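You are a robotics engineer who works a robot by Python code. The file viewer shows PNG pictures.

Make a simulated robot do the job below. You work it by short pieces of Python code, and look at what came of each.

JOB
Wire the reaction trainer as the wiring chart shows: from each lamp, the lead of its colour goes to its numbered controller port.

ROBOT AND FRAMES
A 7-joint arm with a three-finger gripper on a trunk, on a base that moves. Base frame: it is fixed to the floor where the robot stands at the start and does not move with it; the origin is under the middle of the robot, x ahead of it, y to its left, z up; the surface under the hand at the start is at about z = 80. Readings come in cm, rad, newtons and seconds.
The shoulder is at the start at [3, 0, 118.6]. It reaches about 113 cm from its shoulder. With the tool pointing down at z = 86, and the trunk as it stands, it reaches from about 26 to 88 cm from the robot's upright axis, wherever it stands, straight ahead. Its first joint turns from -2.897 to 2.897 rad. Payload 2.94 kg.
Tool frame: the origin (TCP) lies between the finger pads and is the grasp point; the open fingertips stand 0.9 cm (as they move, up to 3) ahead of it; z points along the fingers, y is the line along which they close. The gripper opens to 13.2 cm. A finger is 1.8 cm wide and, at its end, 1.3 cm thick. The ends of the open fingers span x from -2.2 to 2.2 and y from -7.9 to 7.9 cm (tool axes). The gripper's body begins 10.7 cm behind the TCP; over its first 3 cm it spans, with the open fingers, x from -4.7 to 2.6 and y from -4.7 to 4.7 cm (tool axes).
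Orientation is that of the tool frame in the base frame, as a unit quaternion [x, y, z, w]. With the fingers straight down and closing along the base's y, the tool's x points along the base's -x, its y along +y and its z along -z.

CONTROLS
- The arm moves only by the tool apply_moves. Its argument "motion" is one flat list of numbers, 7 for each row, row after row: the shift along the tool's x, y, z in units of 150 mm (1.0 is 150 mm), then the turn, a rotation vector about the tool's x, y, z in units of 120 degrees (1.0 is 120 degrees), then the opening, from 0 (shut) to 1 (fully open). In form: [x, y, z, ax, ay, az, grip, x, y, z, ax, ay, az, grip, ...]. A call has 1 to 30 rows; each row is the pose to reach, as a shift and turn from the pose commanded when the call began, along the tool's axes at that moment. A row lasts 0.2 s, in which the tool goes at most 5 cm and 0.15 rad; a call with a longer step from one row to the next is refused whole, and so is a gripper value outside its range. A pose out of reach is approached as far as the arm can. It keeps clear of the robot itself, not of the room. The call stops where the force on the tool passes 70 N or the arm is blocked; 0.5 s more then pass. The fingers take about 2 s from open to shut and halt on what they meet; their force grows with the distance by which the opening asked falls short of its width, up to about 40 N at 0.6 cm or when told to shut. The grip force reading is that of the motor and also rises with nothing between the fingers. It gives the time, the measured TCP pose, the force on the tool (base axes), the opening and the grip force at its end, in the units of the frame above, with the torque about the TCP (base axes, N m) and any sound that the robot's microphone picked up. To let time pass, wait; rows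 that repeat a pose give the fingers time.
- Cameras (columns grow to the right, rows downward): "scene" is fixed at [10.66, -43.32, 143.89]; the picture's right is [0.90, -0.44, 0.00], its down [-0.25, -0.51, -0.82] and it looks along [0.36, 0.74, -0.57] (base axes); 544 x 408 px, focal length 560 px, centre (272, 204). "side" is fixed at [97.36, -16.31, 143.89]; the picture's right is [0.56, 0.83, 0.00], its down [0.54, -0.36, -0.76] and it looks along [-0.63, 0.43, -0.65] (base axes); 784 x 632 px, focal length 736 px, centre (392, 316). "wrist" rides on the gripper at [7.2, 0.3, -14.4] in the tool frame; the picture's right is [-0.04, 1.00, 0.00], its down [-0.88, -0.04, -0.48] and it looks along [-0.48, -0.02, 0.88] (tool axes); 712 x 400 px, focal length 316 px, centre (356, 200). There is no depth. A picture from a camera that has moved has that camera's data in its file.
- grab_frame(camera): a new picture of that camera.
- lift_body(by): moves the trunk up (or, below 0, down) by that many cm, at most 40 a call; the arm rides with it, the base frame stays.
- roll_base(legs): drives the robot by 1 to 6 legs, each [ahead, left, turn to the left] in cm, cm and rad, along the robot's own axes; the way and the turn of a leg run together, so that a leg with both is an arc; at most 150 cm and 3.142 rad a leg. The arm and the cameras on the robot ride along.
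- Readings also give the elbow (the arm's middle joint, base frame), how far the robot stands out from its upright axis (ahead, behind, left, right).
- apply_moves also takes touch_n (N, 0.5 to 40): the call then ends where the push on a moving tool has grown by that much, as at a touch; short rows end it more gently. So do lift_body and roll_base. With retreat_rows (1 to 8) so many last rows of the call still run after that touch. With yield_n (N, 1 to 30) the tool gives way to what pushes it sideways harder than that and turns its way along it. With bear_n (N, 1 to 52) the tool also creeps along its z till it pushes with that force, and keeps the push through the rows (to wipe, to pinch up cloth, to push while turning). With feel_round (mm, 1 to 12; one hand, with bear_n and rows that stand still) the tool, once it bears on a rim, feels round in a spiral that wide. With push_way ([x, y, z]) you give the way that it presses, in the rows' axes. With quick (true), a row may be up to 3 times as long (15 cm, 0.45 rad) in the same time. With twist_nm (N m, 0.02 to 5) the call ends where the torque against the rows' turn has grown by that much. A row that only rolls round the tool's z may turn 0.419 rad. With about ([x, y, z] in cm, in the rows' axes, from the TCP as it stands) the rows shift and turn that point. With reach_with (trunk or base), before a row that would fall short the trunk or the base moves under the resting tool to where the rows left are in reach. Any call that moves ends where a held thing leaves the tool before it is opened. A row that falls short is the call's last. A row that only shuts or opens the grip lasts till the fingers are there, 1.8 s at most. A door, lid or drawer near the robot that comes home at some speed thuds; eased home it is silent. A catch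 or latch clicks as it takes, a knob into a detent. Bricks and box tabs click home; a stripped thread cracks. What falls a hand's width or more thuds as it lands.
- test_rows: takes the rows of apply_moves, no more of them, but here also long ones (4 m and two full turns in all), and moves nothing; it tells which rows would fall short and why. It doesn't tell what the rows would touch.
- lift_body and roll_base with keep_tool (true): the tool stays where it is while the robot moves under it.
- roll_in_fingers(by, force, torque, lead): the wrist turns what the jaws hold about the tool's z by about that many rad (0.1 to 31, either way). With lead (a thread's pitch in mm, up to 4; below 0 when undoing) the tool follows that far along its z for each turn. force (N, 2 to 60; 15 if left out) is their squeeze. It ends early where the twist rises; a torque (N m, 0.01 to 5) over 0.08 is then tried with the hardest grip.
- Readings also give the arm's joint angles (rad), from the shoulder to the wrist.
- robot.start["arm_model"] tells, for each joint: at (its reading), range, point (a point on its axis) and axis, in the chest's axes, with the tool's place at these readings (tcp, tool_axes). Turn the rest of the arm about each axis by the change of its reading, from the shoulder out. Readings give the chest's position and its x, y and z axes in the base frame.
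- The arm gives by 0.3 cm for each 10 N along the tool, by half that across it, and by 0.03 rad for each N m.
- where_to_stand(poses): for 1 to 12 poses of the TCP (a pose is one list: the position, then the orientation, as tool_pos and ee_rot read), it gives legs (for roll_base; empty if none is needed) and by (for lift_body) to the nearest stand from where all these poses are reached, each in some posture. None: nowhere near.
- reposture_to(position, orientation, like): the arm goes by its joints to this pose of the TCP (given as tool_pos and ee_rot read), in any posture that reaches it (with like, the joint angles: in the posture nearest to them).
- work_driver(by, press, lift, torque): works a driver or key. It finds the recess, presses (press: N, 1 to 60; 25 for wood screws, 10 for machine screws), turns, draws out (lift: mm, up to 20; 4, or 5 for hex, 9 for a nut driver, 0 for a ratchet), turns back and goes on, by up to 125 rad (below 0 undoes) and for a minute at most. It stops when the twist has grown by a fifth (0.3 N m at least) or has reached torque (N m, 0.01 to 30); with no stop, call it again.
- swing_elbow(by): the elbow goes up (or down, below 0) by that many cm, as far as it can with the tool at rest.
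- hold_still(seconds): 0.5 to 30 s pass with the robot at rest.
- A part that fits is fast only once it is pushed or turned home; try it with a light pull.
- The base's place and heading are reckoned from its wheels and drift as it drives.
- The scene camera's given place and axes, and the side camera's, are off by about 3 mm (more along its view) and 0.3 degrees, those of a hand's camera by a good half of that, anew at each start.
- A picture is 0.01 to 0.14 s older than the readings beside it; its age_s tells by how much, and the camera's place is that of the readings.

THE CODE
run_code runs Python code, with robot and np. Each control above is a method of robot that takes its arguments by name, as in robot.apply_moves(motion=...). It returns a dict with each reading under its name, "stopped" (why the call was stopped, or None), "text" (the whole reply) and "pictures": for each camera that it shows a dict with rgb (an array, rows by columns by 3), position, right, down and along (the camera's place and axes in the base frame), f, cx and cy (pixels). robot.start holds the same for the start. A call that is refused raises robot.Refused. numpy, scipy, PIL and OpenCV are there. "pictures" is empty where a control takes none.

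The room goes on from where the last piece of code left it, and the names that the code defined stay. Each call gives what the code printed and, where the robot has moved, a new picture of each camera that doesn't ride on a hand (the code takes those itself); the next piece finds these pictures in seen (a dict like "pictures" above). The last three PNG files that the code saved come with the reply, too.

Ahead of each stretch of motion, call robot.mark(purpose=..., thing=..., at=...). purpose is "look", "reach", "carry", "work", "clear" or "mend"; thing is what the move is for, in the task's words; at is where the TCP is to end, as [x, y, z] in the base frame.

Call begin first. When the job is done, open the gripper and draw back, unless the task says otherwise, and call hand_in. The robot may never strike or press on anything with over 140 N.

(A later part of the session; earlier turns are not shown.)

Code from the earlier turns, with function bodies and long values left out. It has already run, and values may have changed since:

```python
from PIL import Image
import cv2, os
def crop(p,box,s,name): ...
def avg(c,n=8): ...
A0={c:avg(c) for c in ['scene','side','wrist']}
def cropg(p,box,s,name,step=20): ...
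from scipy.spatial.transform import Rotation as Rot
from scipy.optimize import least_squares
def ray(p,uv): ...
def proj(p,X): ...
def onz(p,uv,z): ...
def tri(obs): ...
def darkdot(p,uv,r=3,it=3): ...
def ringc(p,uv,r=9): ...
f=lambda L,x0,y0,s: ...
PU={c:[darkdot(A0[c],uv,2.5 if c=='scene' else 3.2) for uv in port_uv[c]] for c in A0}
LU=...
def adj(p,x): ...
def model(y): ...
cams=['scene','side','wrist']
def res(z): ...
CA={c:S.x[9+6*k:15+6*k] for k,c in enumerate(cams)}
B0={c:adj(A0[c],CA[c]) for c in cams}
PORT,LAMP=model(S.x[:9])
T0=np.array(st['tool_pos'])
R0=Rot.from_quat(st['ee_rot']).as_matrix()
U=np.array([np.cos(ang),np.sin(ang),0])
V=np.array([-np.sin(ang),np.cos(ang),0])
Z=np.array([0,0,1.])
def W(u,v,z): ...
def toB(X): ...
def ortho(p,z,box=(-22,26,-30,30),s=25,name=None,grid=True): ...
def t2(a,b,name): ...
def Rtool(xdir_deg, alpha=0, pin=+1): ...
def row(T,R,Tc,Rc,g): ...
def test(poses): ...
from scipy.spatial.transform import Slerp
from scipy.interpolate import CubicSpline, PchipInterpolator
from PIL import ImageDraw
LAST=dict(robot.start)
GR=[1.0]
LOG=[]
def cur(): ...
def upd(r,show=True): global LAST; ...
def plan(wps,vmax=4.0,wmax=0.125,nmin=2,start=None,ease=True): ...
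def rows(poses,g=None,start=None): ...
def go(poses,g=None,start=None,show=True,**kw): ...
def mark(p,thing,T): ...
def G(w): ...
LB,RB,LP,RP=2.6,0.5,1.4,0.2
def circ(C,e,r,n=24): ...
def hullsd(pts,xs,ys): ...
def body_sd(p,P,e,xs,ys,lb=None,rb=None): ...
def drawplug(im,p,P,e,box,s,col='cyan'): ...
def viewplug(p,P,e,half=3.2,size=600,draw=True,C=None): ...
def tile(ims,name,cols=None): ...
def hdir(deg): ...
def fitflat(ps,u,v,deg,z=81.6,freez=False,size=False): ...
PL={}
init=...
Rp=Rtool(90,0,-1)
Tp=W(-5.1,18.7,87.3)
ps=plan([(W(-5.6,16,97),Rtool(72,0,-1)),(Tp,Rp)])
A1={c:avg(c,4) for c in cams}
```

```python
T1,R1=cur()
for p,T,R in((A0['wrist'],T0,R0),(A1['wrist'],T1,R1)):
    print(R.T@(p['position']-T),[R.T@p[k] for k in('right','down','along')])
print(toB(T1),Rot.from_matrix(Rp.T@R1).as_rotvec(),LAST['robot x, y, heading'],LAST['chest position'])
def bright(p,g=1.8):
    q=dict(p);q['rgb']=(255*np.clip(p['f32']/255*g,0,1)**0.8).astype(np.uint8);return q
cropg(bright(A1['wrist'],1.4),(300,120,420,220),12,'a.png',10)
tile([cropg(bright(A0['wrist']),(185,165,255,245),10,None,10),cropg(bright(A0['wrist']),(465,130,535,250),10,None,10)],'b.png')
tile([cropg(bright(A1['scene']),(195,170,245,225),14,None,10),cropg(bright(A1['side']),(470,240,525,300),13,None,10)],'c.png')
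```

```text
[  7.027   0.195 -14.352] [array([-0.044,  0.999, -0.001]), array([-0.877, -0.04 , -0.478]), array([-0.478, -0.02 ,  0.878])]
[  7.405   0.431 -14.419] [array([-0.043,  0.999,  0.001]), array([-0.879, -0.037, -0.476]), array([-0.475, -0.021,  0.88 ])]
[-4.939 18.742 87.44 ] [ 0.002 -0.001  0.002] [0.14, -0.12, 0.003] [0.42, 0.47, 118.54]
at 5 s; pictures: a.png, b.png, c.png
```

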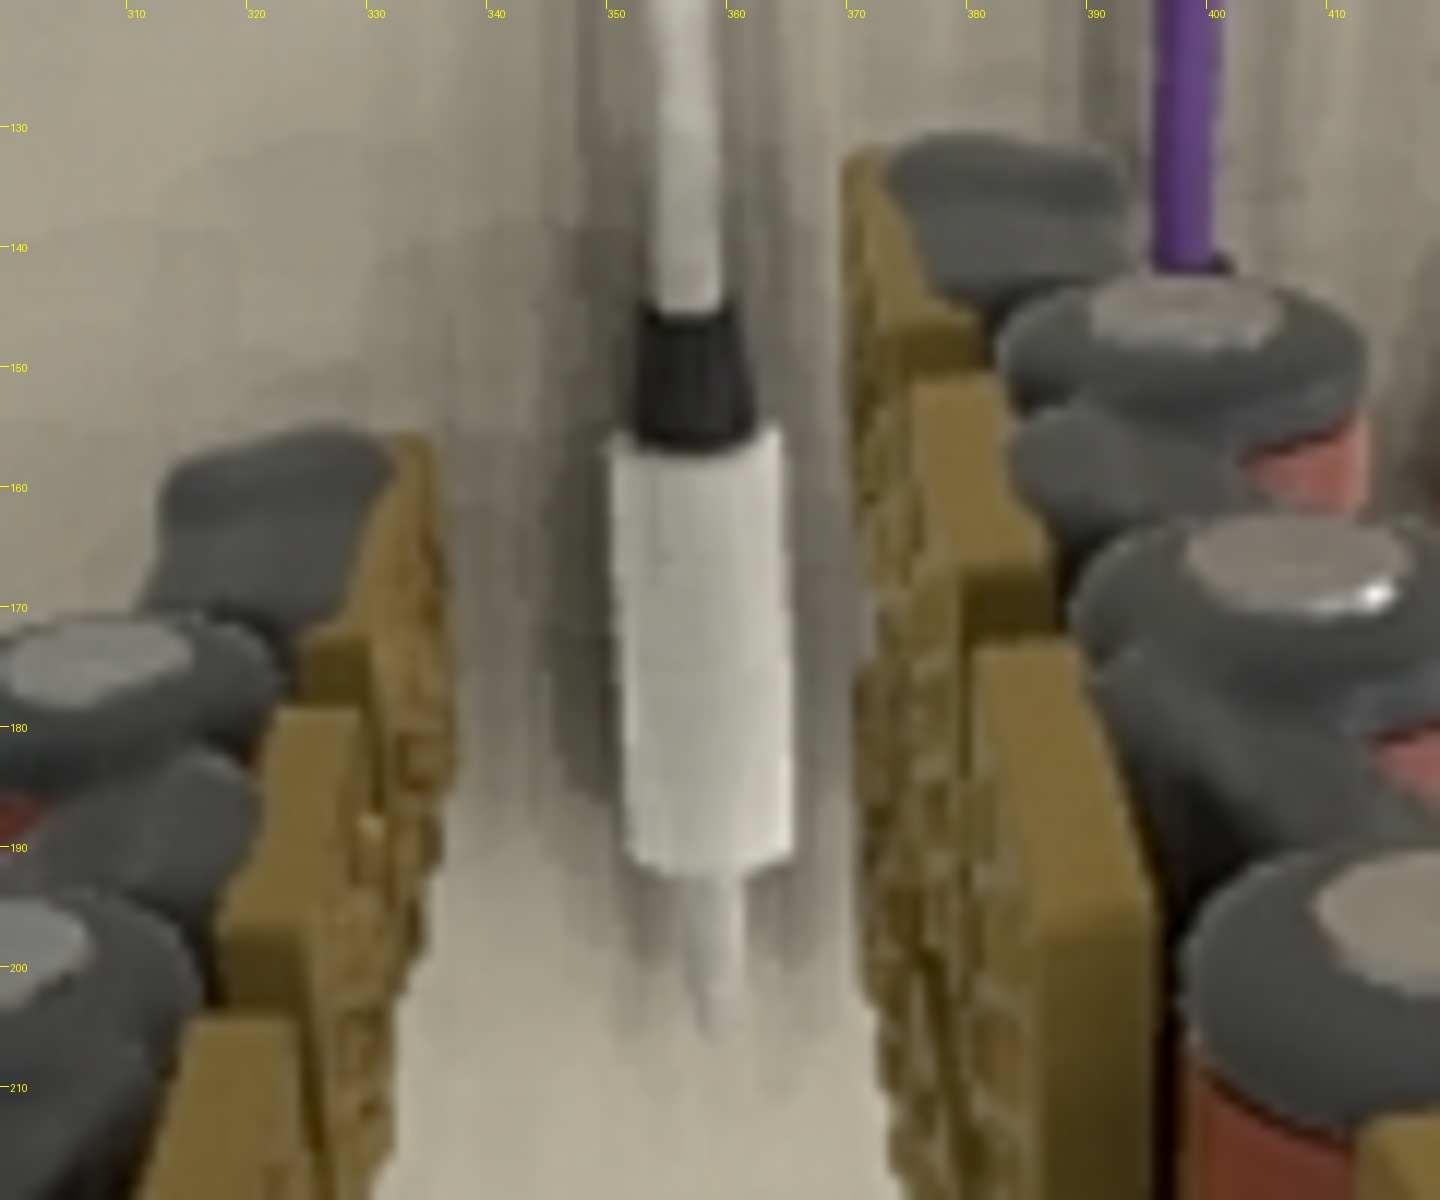

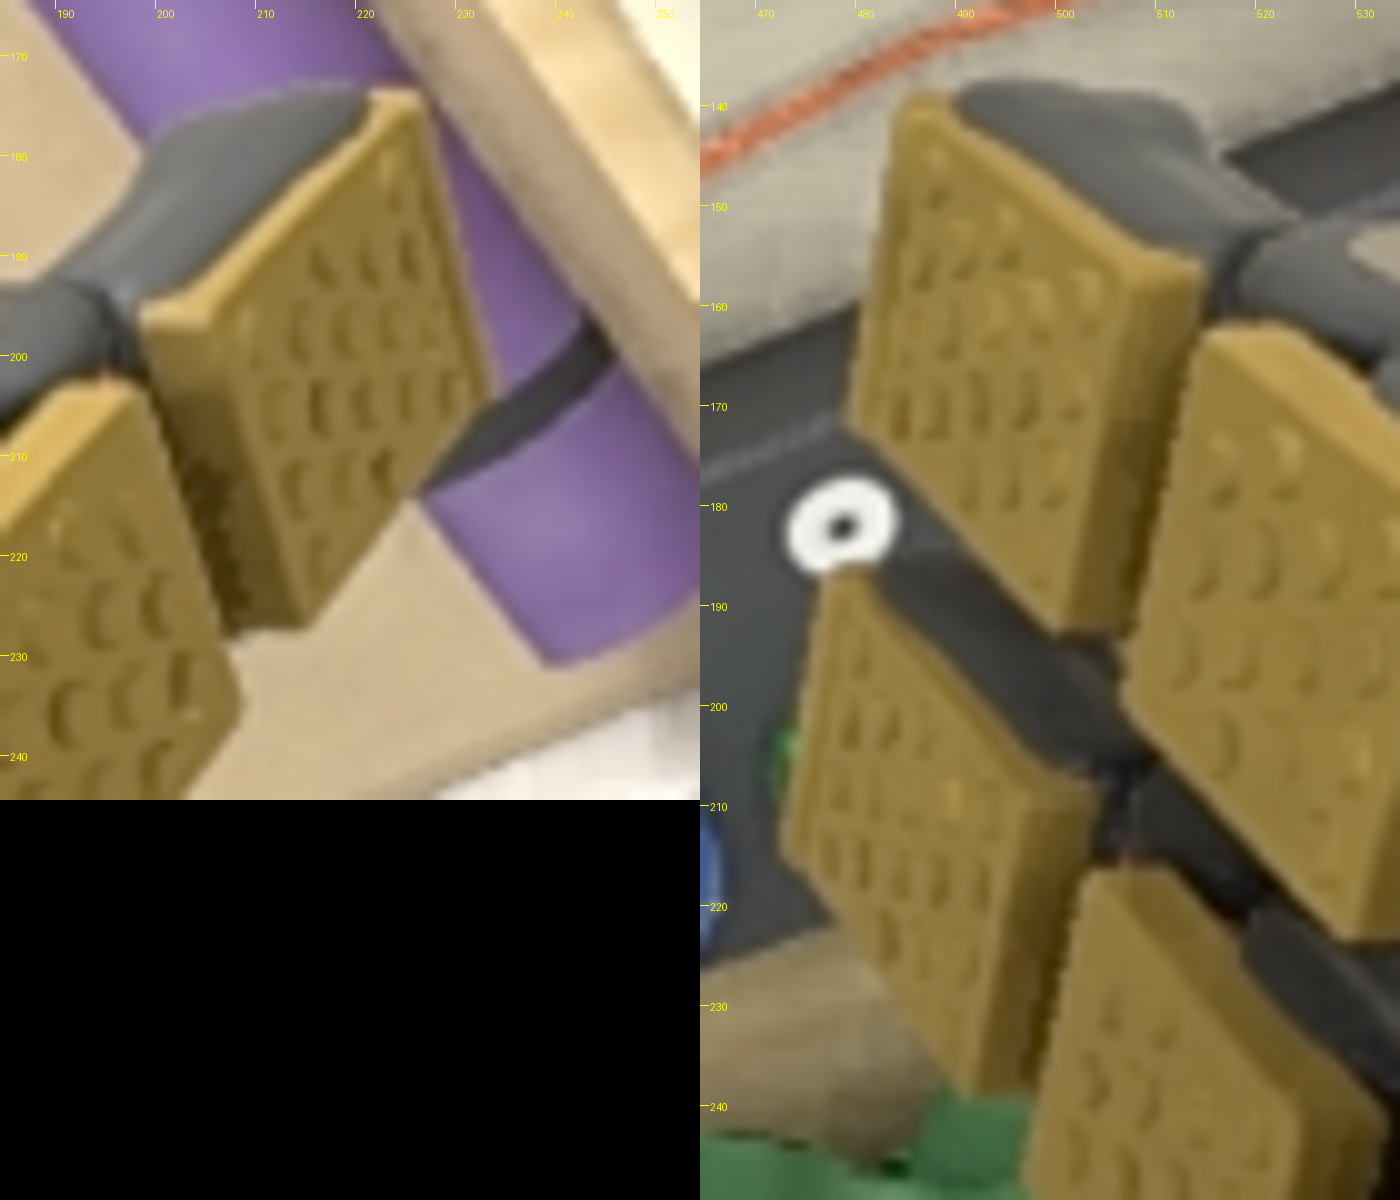

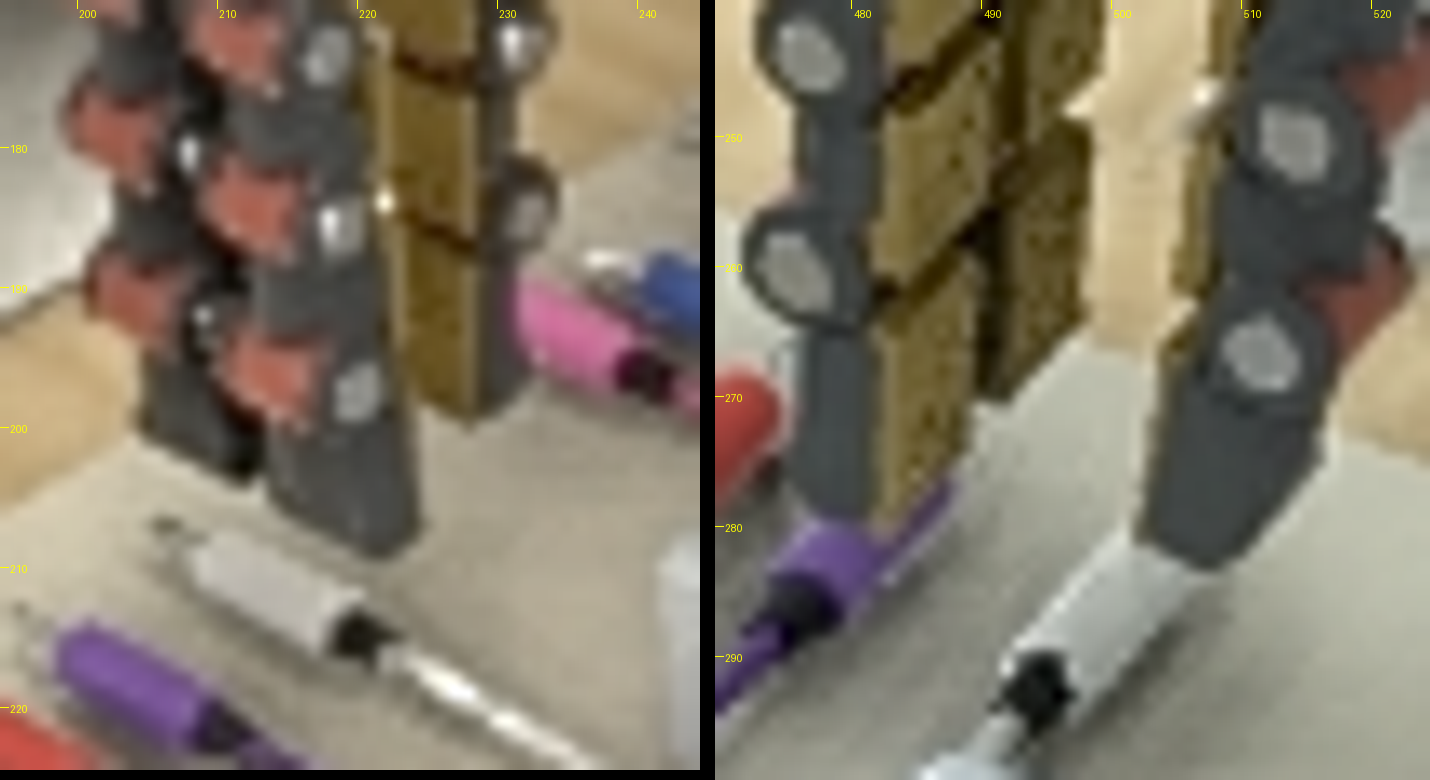

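```python
def nomcam():
    r=np.array([-0.0435,0.999,0.]);a=np.array([-0.4765,-0.0205,0.879]);a/=np.linalg.norm(a);r-=a*(r@a);r/=np.linalg.norm(r)
    return dict(position=np.array([7.2,0.3,-14.4]),right=r,down=np.cross(a,r),along=a,f=315.8,cx=356.,cy=200.)
NC=nomcam();print(NC)
th=f([(418,92),(500,395),(212,322),(308,630)],185,165,10)
fg=f([(197,95),(146,428),(430,275),(360,635),(122,567),(78,855),(332,800),(268,1095)],465,130,10)
cl=f([(432,435),(372,640),(842,150),(888,330)],300,120,12)
def padpts(z):
    zt,L,dy,zc,y0,dyc,g=z
    h=6.595+g;o=[(.9,-h,zt),(-.9,-h,zt),(.9,-h-dy,zt-L),(-.9,-h-dy,zt-L)]
    o+=[(2.2,h,zt),(.4,h,zt),(2.2,h+dy,zt-L),(.4,h+dy,zt-L),(-.4,h,zt),(-2.2,h,zt),(-.4,h+dy,zt-L),(-2.2,h+dy,zt-L)]
    h=.975+g;o+=[(.9,-h+y0,zc),(.9,-h-dyc+y0,zc-L),(2.2,h+y0,zc),(2.2,h+dyc+y0,zc-L)]
    return np.array(o)
def r2(z):
    q=adj(NC,z[:6]);e=(proj(q,padpts(z[6:]))-np.array(th+fg+cl)).ravel()/0.5
    return np.r_[e,z[:3]/.15,z[3:6]/.003,(z[6]-.9)/.04,z[10]/.02]
S2=least_squares(r2,np.r_[np.zeros(6),.9,2.55,0.05,2.8,0,0.05,0]);print(S2.x,np.sqrt(np.diag(np.linalg.inv(S2.jac.T@S2.jac))));print((S2.fun[:32]*.5).reshape(-1,2).T)
```

```text
{'position': array([  7.2,   0.3, -14.4]), 'right': array([-0.043,  0.999, -0.   ]), 'down': array([-0.878, -0.038, -0.477]), 'along': array([-0.476, -0.02 ,  0.879]), 'f': 315.8, 'cx': 356.0, 'cy': 200.0}
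[ 0.167  0.104  0.03  -0.002 -0.001  0.001  0.898  2.426  0.135  2.927 -0.01   0.097  0.04 ] [0.044 0.047 0.065 0.002 0.003 0.001 0.039 0.031 0.018 0.064 0.013 0.024 0.02 ]
[[ 0.579  0.125 -0.522 -0.089  0.012 -0.037  0.094 -0.201  0.241  0.199 -0.373 -0.131 -0.269  0.263  0.052  0.237]
 [ 0.364 -0.174 -1.022  0.854  0.266  0.099 -0.426  0.562 -0.15  -0.37  -0.871  0.853  0.095 -0.037  0.364 -0.354]]
at 5 s; pictures: none, as the robot has not moved
```

```python
HC=adj(NC,S2.x[:6])
def wcam(p,T,R):
    q=dict(p);q['position']=T+R@HC['position']
    for k in('right','down','along'):q[k]=R@HC[k]
    return q
def pnp(p,T,R,obs,sT=0.2,sR=0.003,spx=0.3):
    def r(x):
        q=wcam(p,T+x[:3],Rot.from_rotvec(x[3:]).as_matrix()@R)
        return np.r_[np.concatenate([(proj(q,X)-uv)/spx for X,uv in obs]),x[:3]/sT,x[3:]/sR]
    s=least_squares(r,np.zeros(6));x=s.x
    return T+x[:3],Rot.from_rotvec(x[3:]).as_matrix()@R,x,(s.fun[:-6]*spx)
o0=[(PORT[i],PU['wrist'][i]) for i in range(8)]+[(LAMP[i],LU['wrist'][i]) for i in range(8) if LU['wrist'][i] is not None]
print(pnp(A0['wrist'],T0,R0,o0)[2:])
w=A1['wrist']
o1=[(PORT[0],darkdot(w,(247.5,34.5),7.5)),(LAMP[0],darkdot(w,(66,209),6)),(LAMP[1],darkdot(w,(15.5,119),7.5))]
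Tt,Rt,x,e=pnp(w,T1,R1,o1);print(x,e,toB(Tt))
wq=wcam(w,Tt,Rt)
for c in ['orange','blue','pink','yellow','green']:
    print(c,fitflat([wq],*init[c][0],90,size=True),PL[c,'L'])
for nm,uv in dict(rearL=(350.2,155.5),rearR=(364.3,155),frontL=(351.6,190.3),frontR=(365.4,189.6),tip=(358.6,205.7),rel=(356.6,144.6)).items(): print(nm,toB(onz(wq,uv,81.6)))
tile([viewplug(wq,W(-5.15,18.85,81.6),hdir(90),size=900),viewplug(wq,W(-12.5,18.72,81.6),hdir(90),size=900)],'a.png')
```

```text
(array([ 0.299, -0.065,  0.01 , -0.   , -0.002, -0.001]), array([ 0.009, -0.079, -0.007, -0.068, -0.018, -0.069, -0.055, -0.005, -0.014,  0.003, -0.035,  0.048,  0.005, -0.009, -0.031,  0.12 , -0.107,  0.329,  0.101,
       -0.091,  0.057, -0.071,  0.04 , -0.035,  0.041,  0.007,  0.025,  0.015]))
[ 0.199 -0.251  0.243 -0.001 -0.001  0.004] [-0.062 -0.101  0.169  0.098 -0.088  0.011] [-4.854 18.433 87.683]
orange [ 7.971 21.076 92.082 81.6    2.31   0.49 ] [ 7.942 21.408 92.433 81.679  1.874  0.488]
blue [ 4.101 19.25  92.618 81.6    2.42   0.512] [ 4.077 19.525 93.153 81.659  2.069  0.509]
pink [ 2.136 20.62  90.241 81.6    2.32   0.515] [ 2.116 20.827 90.066 81.635  2.045  0.526]
yellow [-12.506  18.739  91.282  81.6     2.337   0.488] [-12.531  19.15   90.612  81.634   1.88    0.513]
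green [-14.845  18.999  90.039  81.6     2.352   0.482] [-14.85   19.399  90.547  81.623   1.932   0.487]
rearL [-4.582 18.734 81.6  ]
rearR [-5.548 18.738 81.6  ]
frontL [-4.55  21.407 81.6  ]
frontR [-5.552 21.392 81.6  ]
tip [-5.009 22.714 81.6  ]
rel [-5.051 17.976 81.6  ]
at 5 s; pictures: a.png
```

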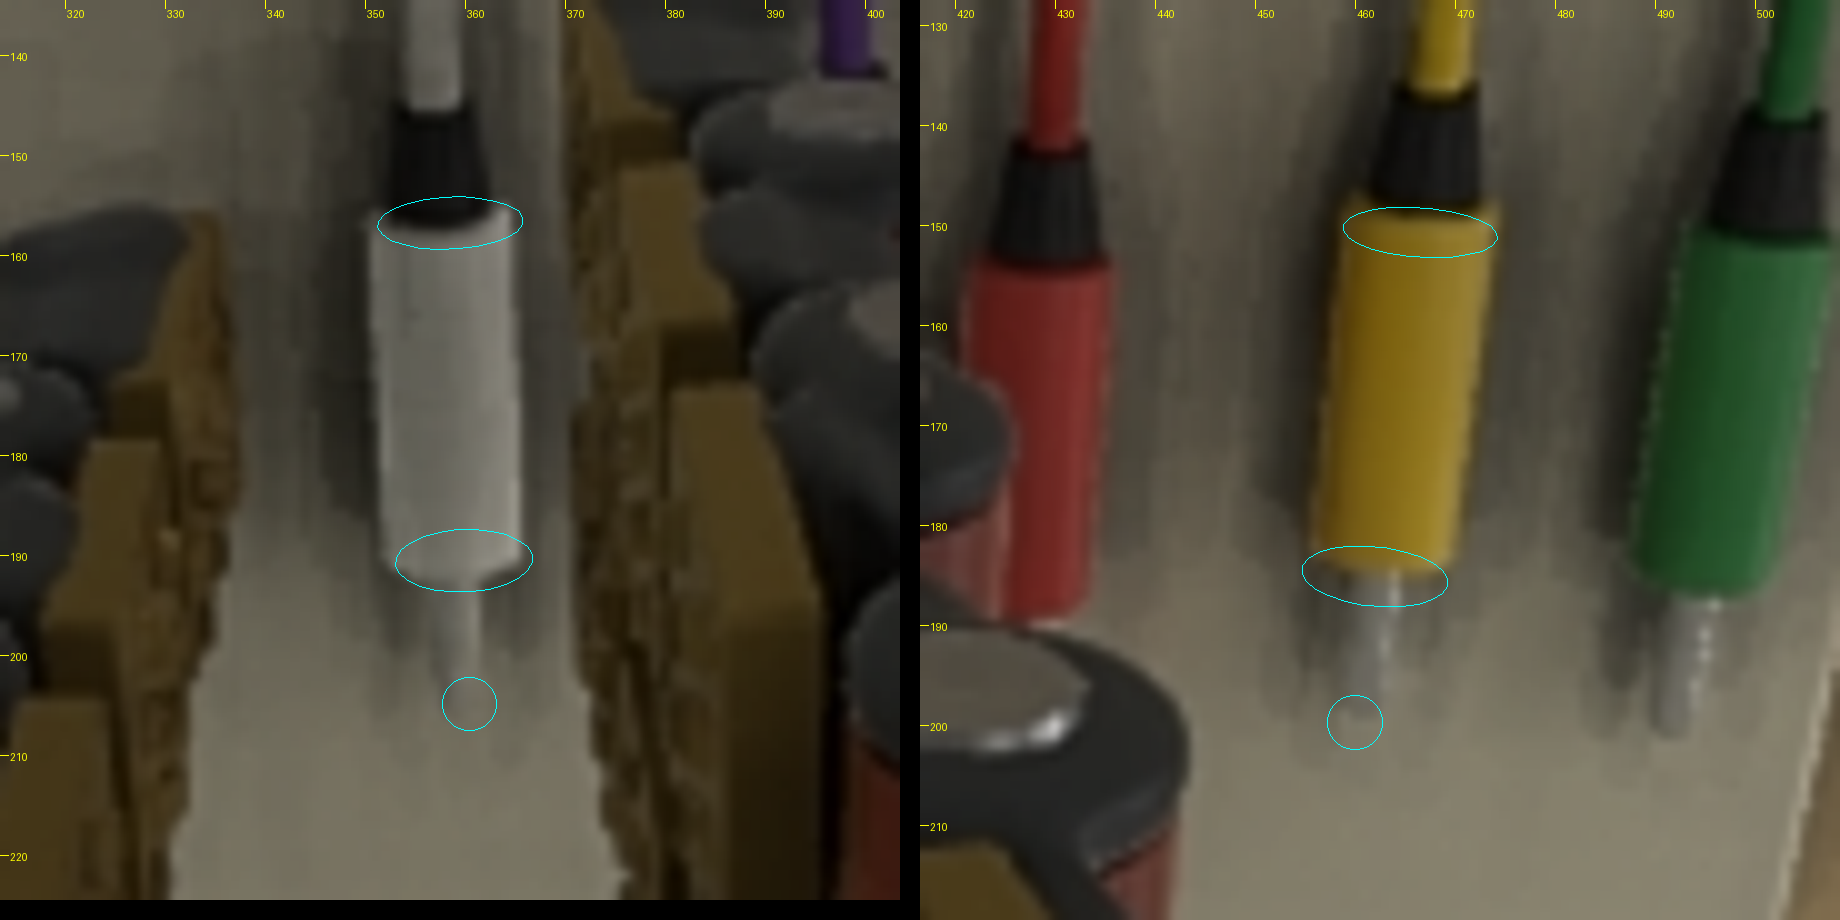

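```python
Rp=Rtool(89.8,0,-1)
zs=[86.9,85.9,85.0,84.5,84.3]+list(np.arange(84.2,83.6,-0.06))
ps=[(W(-5.06,18.66,z),Rp) for z in zs]
r=go(ps,G(1.6),start=(Tt,Rt),touch_n=2)
w=avg('wrist',4);T,R=cur()
o=[(X,darkdot(w,proj(wcam(w,T+(Tt-T1),R),X),8)) for X in (PORT[0],LAMP[0]) if (proj(wcam(w,T,R),X)>12).all()]
print(o)
cropg(bright(w,1.3),(300,120,420,240),10,'a.png',10)
```

```text
t 8.3 TCP(b) [-5.1   18.875 83.81 ] F(b) [ 0.   0.  -0.5] M [-0.02, 0.01, 0.0] open 1.64 gf 0.0 q [-0.81, 0.457, 0.6, 1.621, 0.002, 0.459, -1.155] stop stopped in row 13: the force on the tool changed by as much as was asked; the commanded pose now lies on the row's line, as far along as the tool got
    joints allow a turn about the tool's z of: [4.014, -1.745]
    stopped in row 13: the force on the tool changed by as much as was asked; the commanded pose now lies on the row's line, as far along as the tool got
[(array([48.024, 34.1  , 84.708]), array([211.064,  31.933]))]
at 8 s; pictures: scene, side, a.png
```

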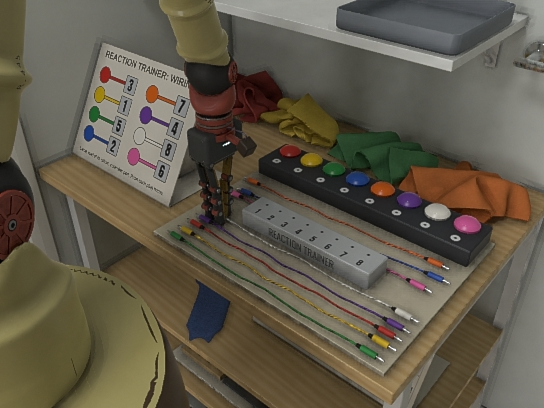

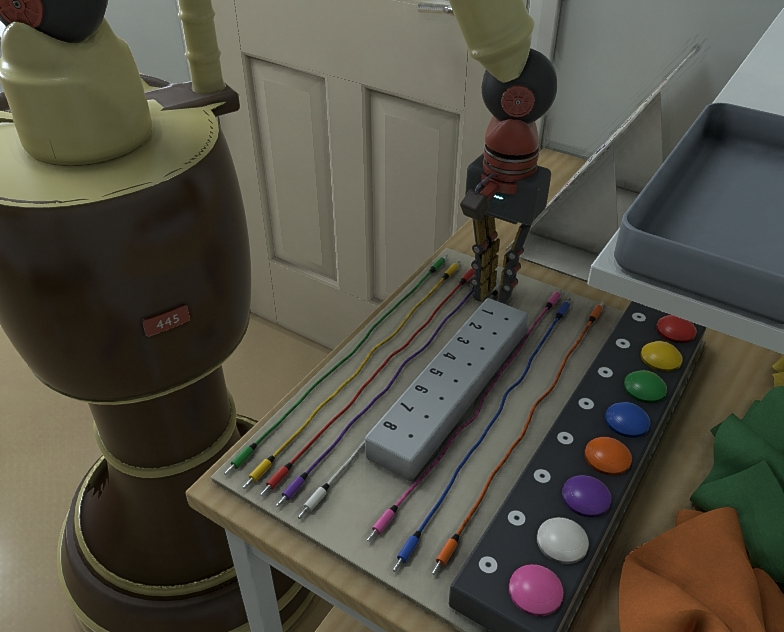

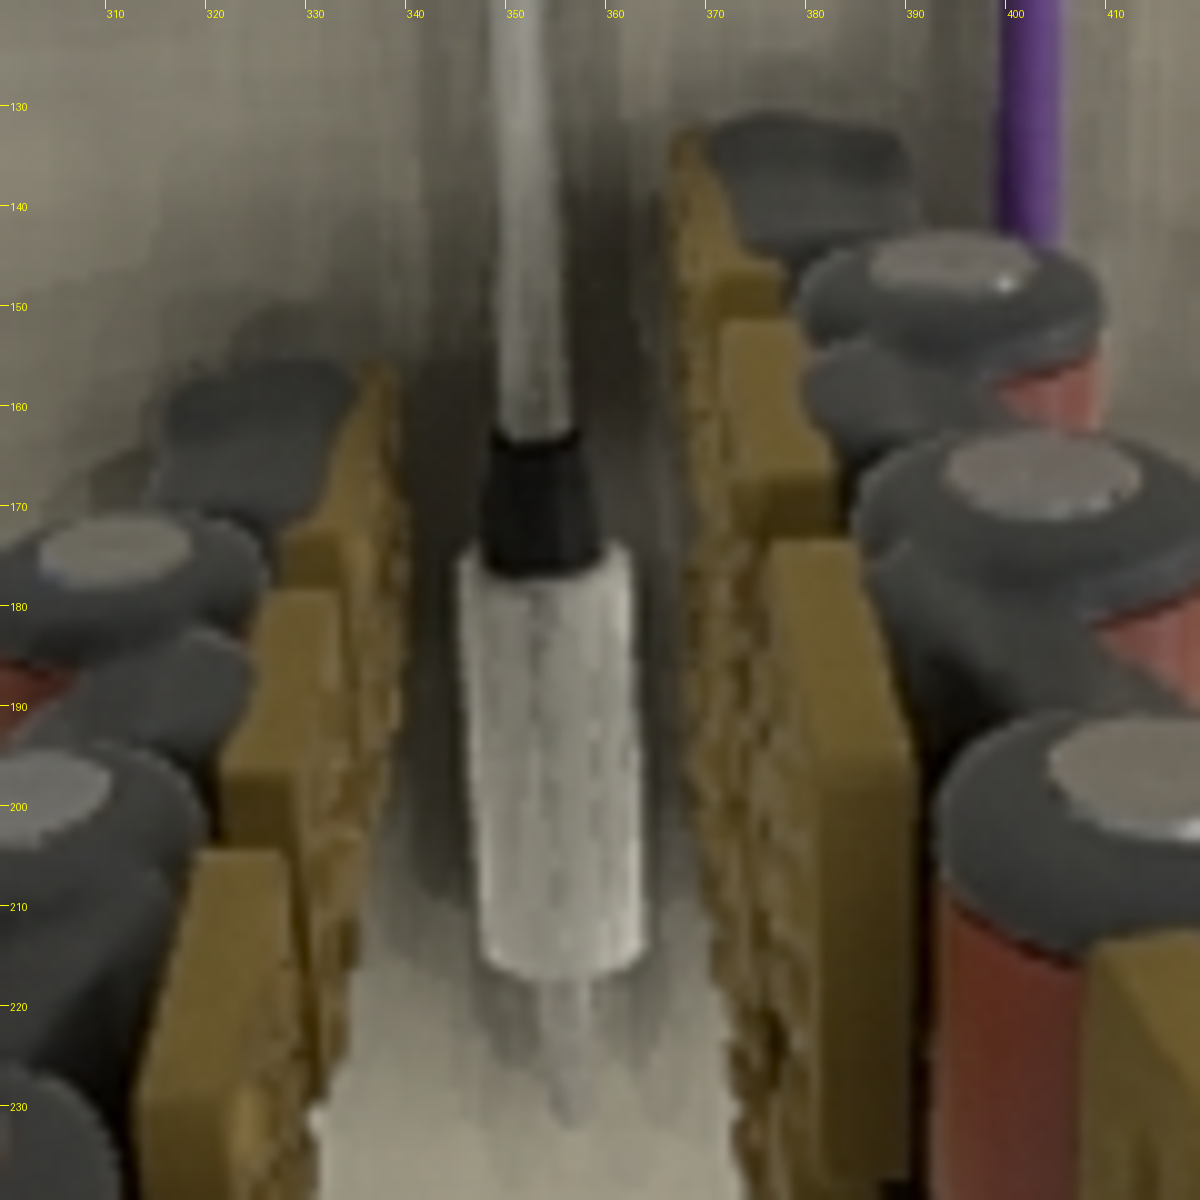

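```python
for nm,uv in dict(rear=(353.65,174.8),front=(355.55,214.5),tip=(356,231.7)).items(): print(nm,onz(HC,uv,2.4))
T,R=cur()
r=go([(T-Z*0.06,R),(T-Z*0.12,R),(T-Z*0.12,R),(T-Z*0.12,R)],G(0.85))
w=avg('wrist',4)
cropg(bright(w,1.3),(300,120,420,240),10,'a.png',10)
```

```text
rear [-0.112 -0.001  2.4  ]
front [-2.804 -0.009  2.4  ]
tip [-4.09  -0.037  2.4  ]
t 9.7 TCP(b) [-5.189 18.869 83.6  ] F(b) [-0.397  0.602  0.2  ] M [0.0, 0.0, -0.01] open 0.96 gf 21.2 q [-0.81, 0.456, 0.602, 1.623, 0.007, 0.452, -1.161] stop None
    mean force: [0.08, 0.18, 0.02]
    joints allow a turn about the tool's z of: [4.014, -1.745]
at 10 s; pictures: scene, side, a.png
```

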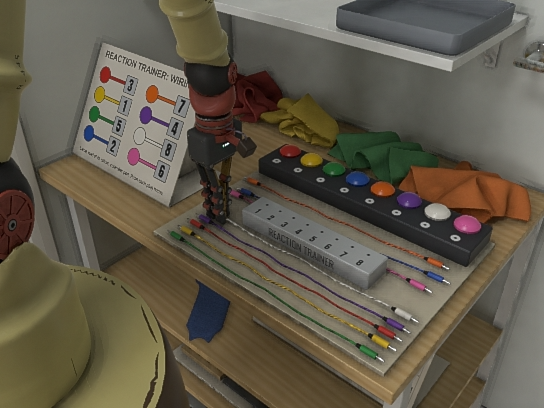

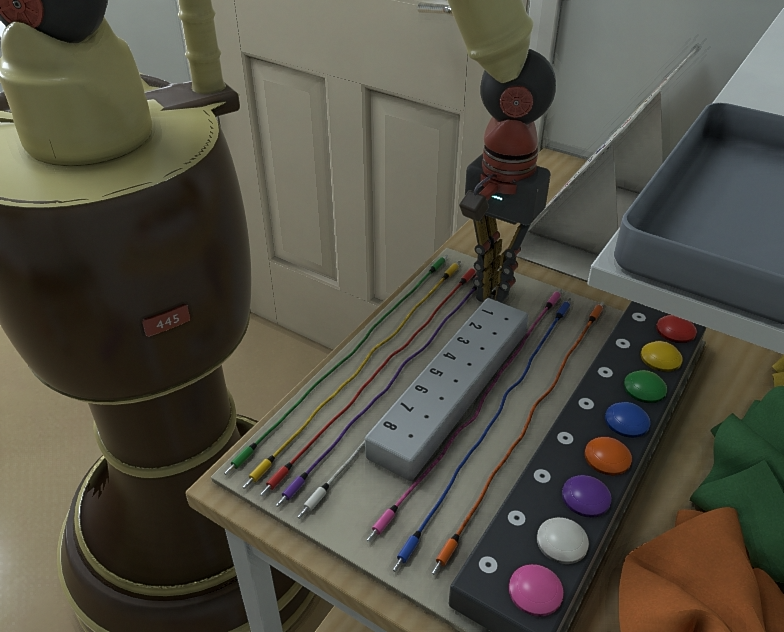

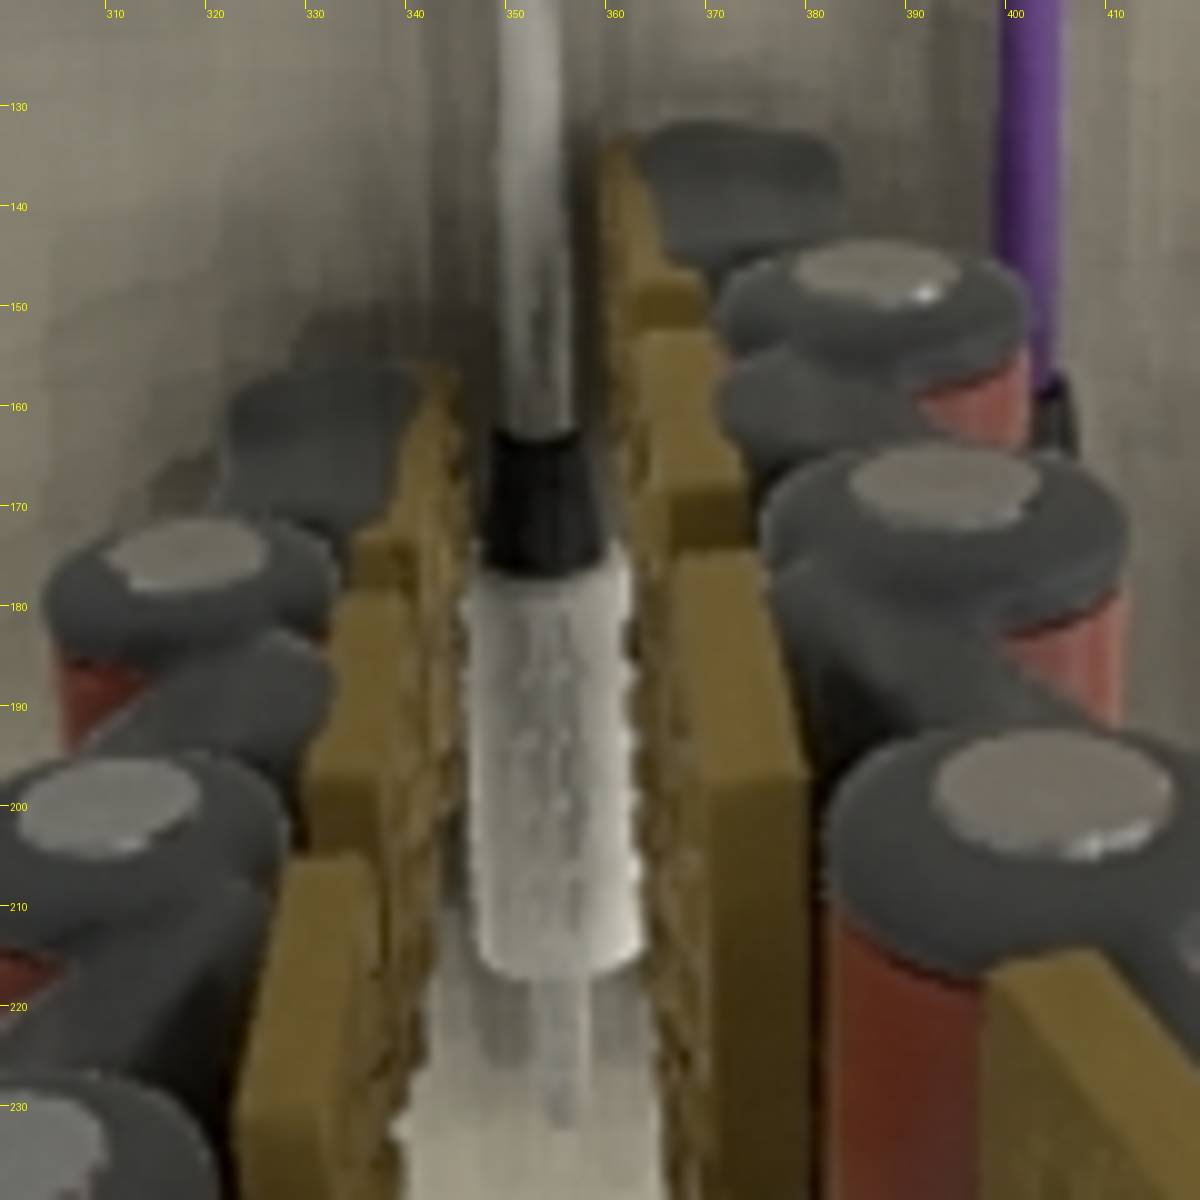

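```python
OFF=Tt-T1   # true minus read position, last estimate
tipT=np.array([-3.88,-0.02,2.40])
def pose_tip(X,R,tp=None): return (X-R@(tipT if tp is None else tp),R)
Ri=Rtool(90,45,-1);Th,_=pose_tip(PORT[7]+Z*1.1,Ri)
T,R=cur();T=T+OFF
ps=plan([(T+Z*3.0,R),(W(-6.5,12,93),Rtool(90,12,-1)),(W(-6.5,-6,93),Rtool(90,36,-1)),(W(-3.5,-12.5,92),Ri),(Th,Ri)],vmax=3.5,start=(T,R));print(len(ps))
print(robot.test_rows(motion=rows(ps,start=(T,R)))['text'])
mark('carry','white lead, plug for port 8',Th)
r=go(ps,start=(T,R))
A2={c:avg(c,4) for c in cams}
cropg(bright(A2['wrist'],1.3),(0,0,712,400),2,'a.png',20)
cropg(bright(A2['side'],1.3),(280,330,500,520),6,'b.png',10)
cropg(bright(A2['scene'],1.3),(270,190,430,330),8,'c.png',10)
```

```text
15
every row is in reach
t 13.3 TCP(b) [ -0.129 -11.919  90.08 ] F(b) [ 0.723 -0.088 -0.9  ] M [0.0, 0.0, -0.02] open 0.96 gf 21.1 q [-0.578, 0.485, 0.642, 1.541, -1.012, 0.963, -0.572] stop None
    joints allow a turn about the tool's z of: [3.84, -2.443]
at 14 s; pictures: scene, side, a.png, b.png, c.png
```

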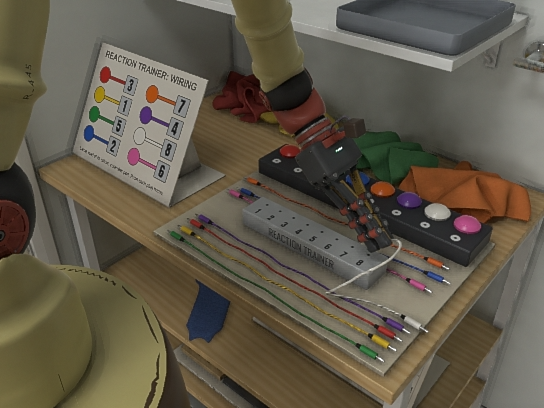

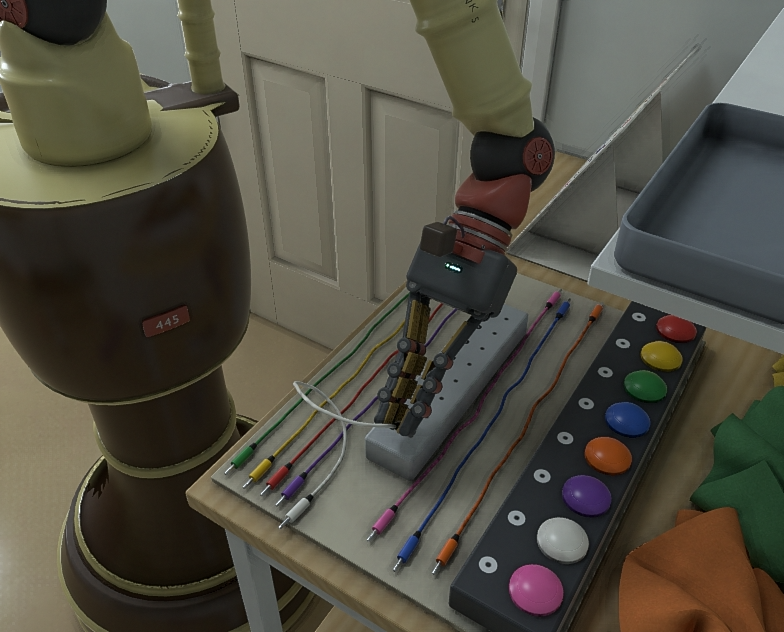

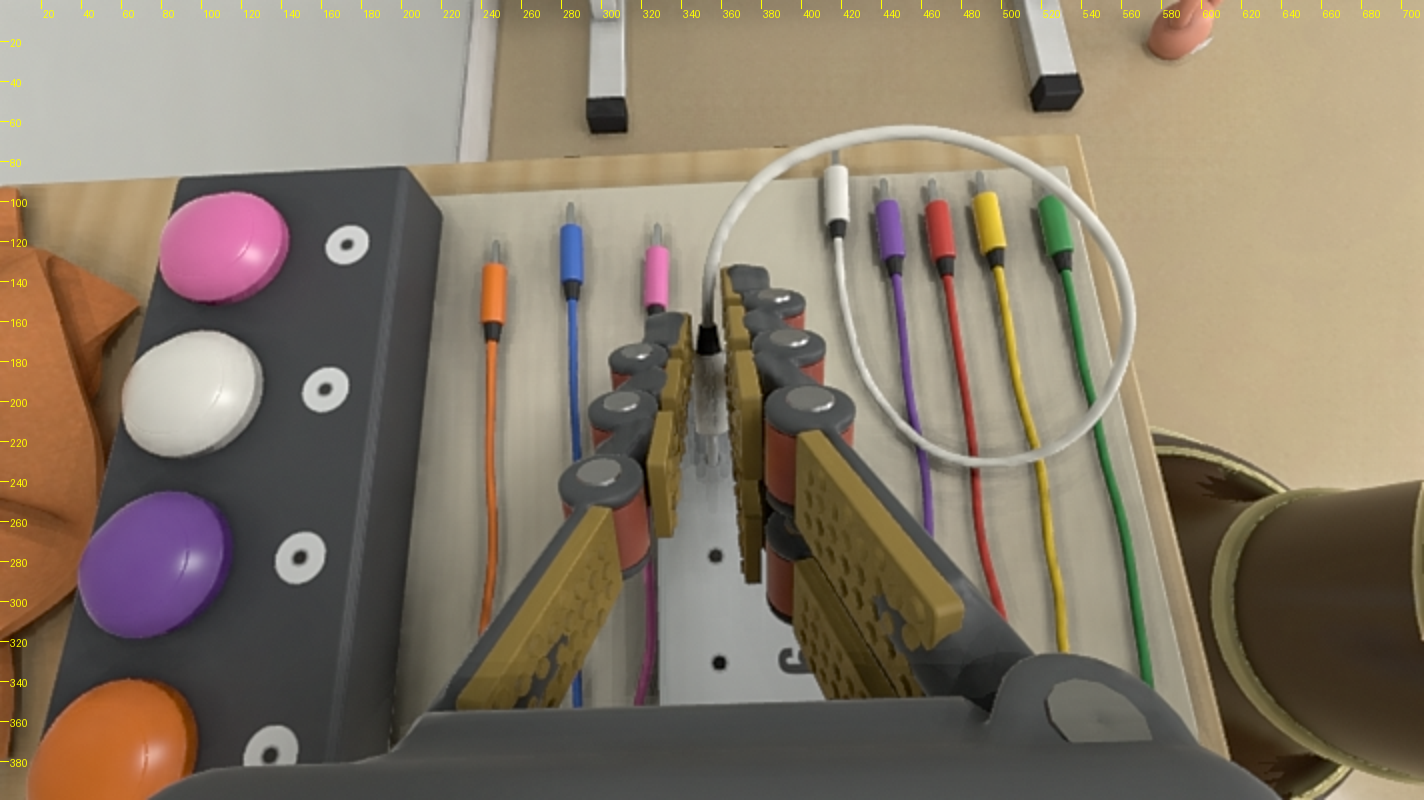

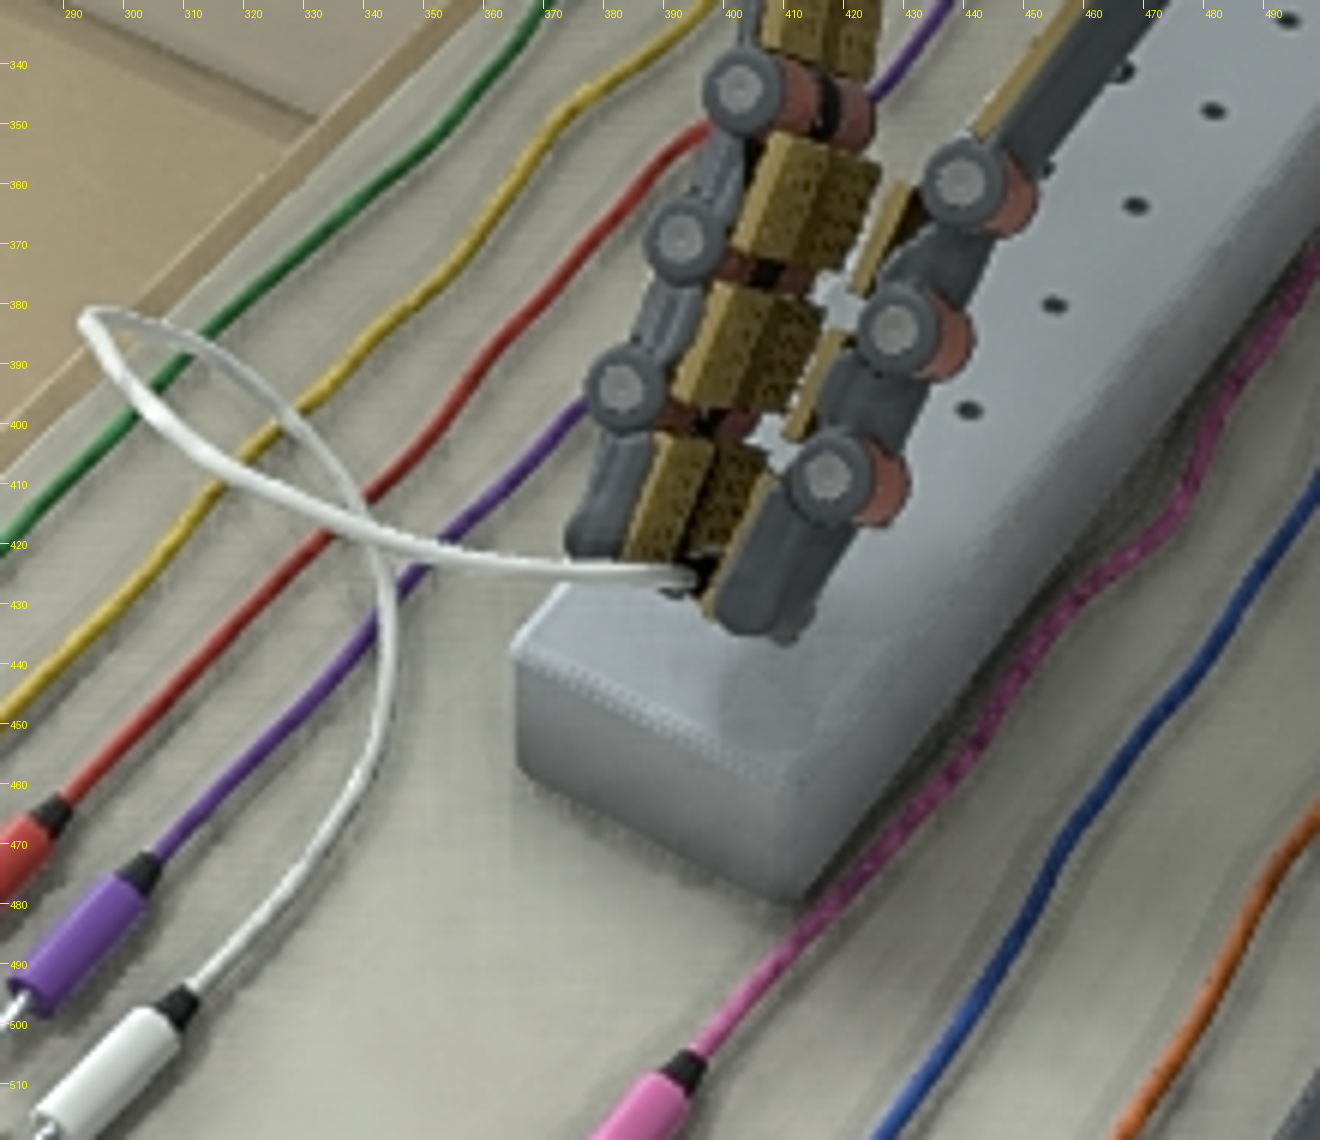

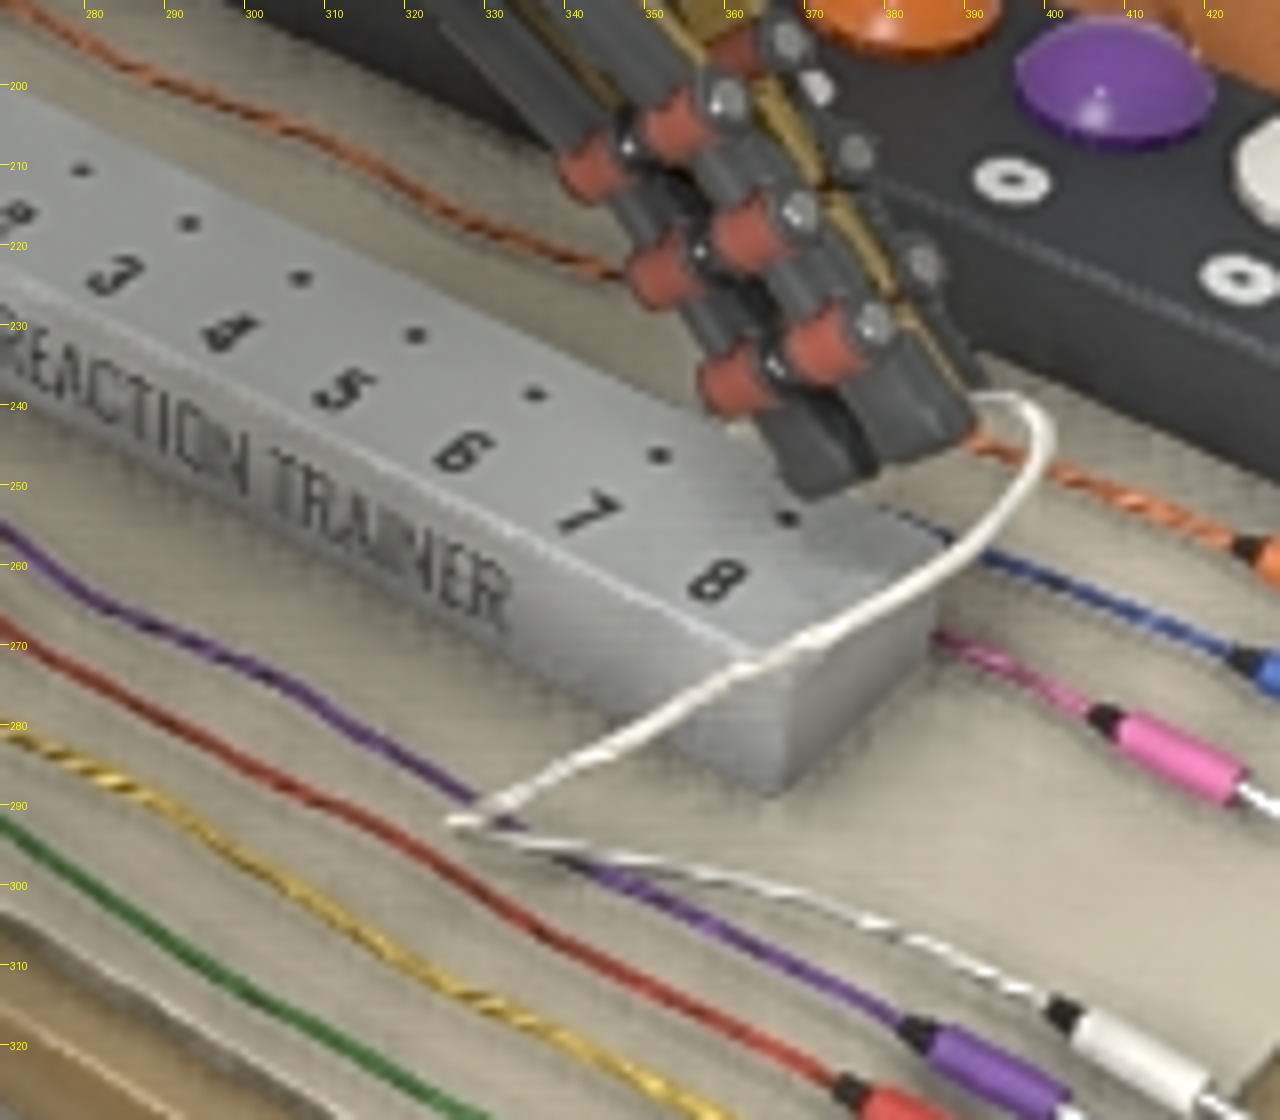

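```python
def dotc(p,X,rad=0.27,search=0.45):
    # sub-pixel centre of a socket hole near the predicted place; None if not clean
    uv=proj(p,X);H,Wd=p['rgb'].shape[:2];k=p['f']/((X-p['position'])@p['along']);m=int((search+0.5)*k)+4
    if not(m<uv[0]<Wd-m and m<uv[1]<H-m) or k<0: return None
    g=p['f32'].mean(2);b=cv2.GaussianBlur(g,(0,0),0.13*k)-cv2.GaussianBlur(g,(0,0),0.33*k)
    x0,y0=int(round(uv[0])),int(round(uv[1]));s=int(search*k)
    sub=b[y0-s:y0+s+1,x0-s:x0+s+1];iy,ix=np.unravel_index(sub.argmin(),sub.shape);c=np.array([x0-s+ix,y0-s+iy],float)
    for _ in range(3):
        R_=int(0.55*k)+2;cx,cy=int(round(c[0])),int(round(c[1]))
        if not(R_<cx<Wd-R_-1 and R_<cy<H-R_-1): return None
        ys,xs=np.mgrid[cy-R_:cy+R_+1,cx-R_:cx+R_+1]
        d=p['along']+p['right']*((xs+.5-p['cx'])/p['f'])[...,None]+p['down']*((ys+.5-p['cy'])/p['f'])[...,None]
        Xg=p['position']+d*((X[2]-p['position'][2])/d[...,2])[...,None];rr=np.linalg.norm(Xg-onz(p,c,X[2]),axis=-1)
        I=g[ys,xs];ring=I[(rr>0.38)&(rr<0.52)]
        if len(ring)<5: return None
        bg=np.median(ring);lo=I[rr<0.3].min()
        w_=np.clip((bg-I)/(bg-lo+1e-6)-0.2,0,0.5)*(rr<0.42)
        if w_.sum()<=0: return None
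        c=np.array([(w_*xs).sum(),(w_*ys).sum()])/w_.sum()
    if bg<60 or lo>0.65*bg or ring.min()<0.7*bg: return None
    return c
SOCK=[('p%d'%(i+1),PORT[i]) for i in range(8)]+[('l%d'%(i+1),LAMP[i]) for i in range(8)]
USED=set()
def locate(w,guess=None,skip=(),verbose=True):
    global OFF
    T,R=cur();Tg,Rg=guess or (T+OFF,R);q=wcam(w,Tg,Rg);obs=[];nm=[]
    for n,X in SOCK:
        if n in skip or n in USED: continue
        c=dotc(q,X)
        if c is not None: obs.append((X,c));nm.append(n)
    if not obs: print('no sockets');return Tg,Rg
    while True:
        Tt,Rt,x,e=pnp(w,Tg,Rg,obs,sT=0.15,sR=0.003);e=e.reshape(-1,2);k=np.linalg.norm(e,axis=1).argmax()
        if np.linalg.norm(e[k])<0.9 or len(obs)<3:break
        print('drop',nm.pop(k),e[k]);obs.pop(k)
    if verbose: print('loc',nm,'dx',x,'res',np.abs(e).max().round(2),'TCP',toB(Tt),'off(b)',toB(Tt)-toB(T))
    OFF=Tt-T;return Tt,Rt
w=A2['wrist'];Tt,Rt=locate(w,skip=['p8'])
wq=wcam(w,Tt,Rt)
print('hole px',proj(wq,PORT[7]),'hole in tool',Rt.T@(PORT[7]-Tt),'tip',toB(Tt+Rt@tipT),toB(PORT[7]))
e0=np.array([-1,0,0.]);P0=np.array([-0.12,-0.01,2.40])
box=(325,150,385,250);im=cropg(bright(w,1.3),box,12,None,10);im2=im.copy();drawplug(im2,wq,Tt+Rt@P0,Rt@e0,box,12)
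tile([im,im2],'a.png')
sd=adj(A2['side'],CA['side']);ortho(sd,81.6,(-18,4,-30,-8),50,'b.png')
```

```text
loc ['p6', 'p7', 'l6', 'l7', 'l8'] dx [-0.142  0.249 -0.115 -0.002 -0.     0.003] res 0.25 TCP [ -0.078 -11.943  90.209] off(b) [ 0.051 -0.024  0.129]
hole px [355.474 228.809] hole in tool [-4.471 -0.086  3.302] tip [ -0.063 -10.919  85.763] [ -0.    -11.144  84.708]
at 14 s; pictures: a.png, b.png
```

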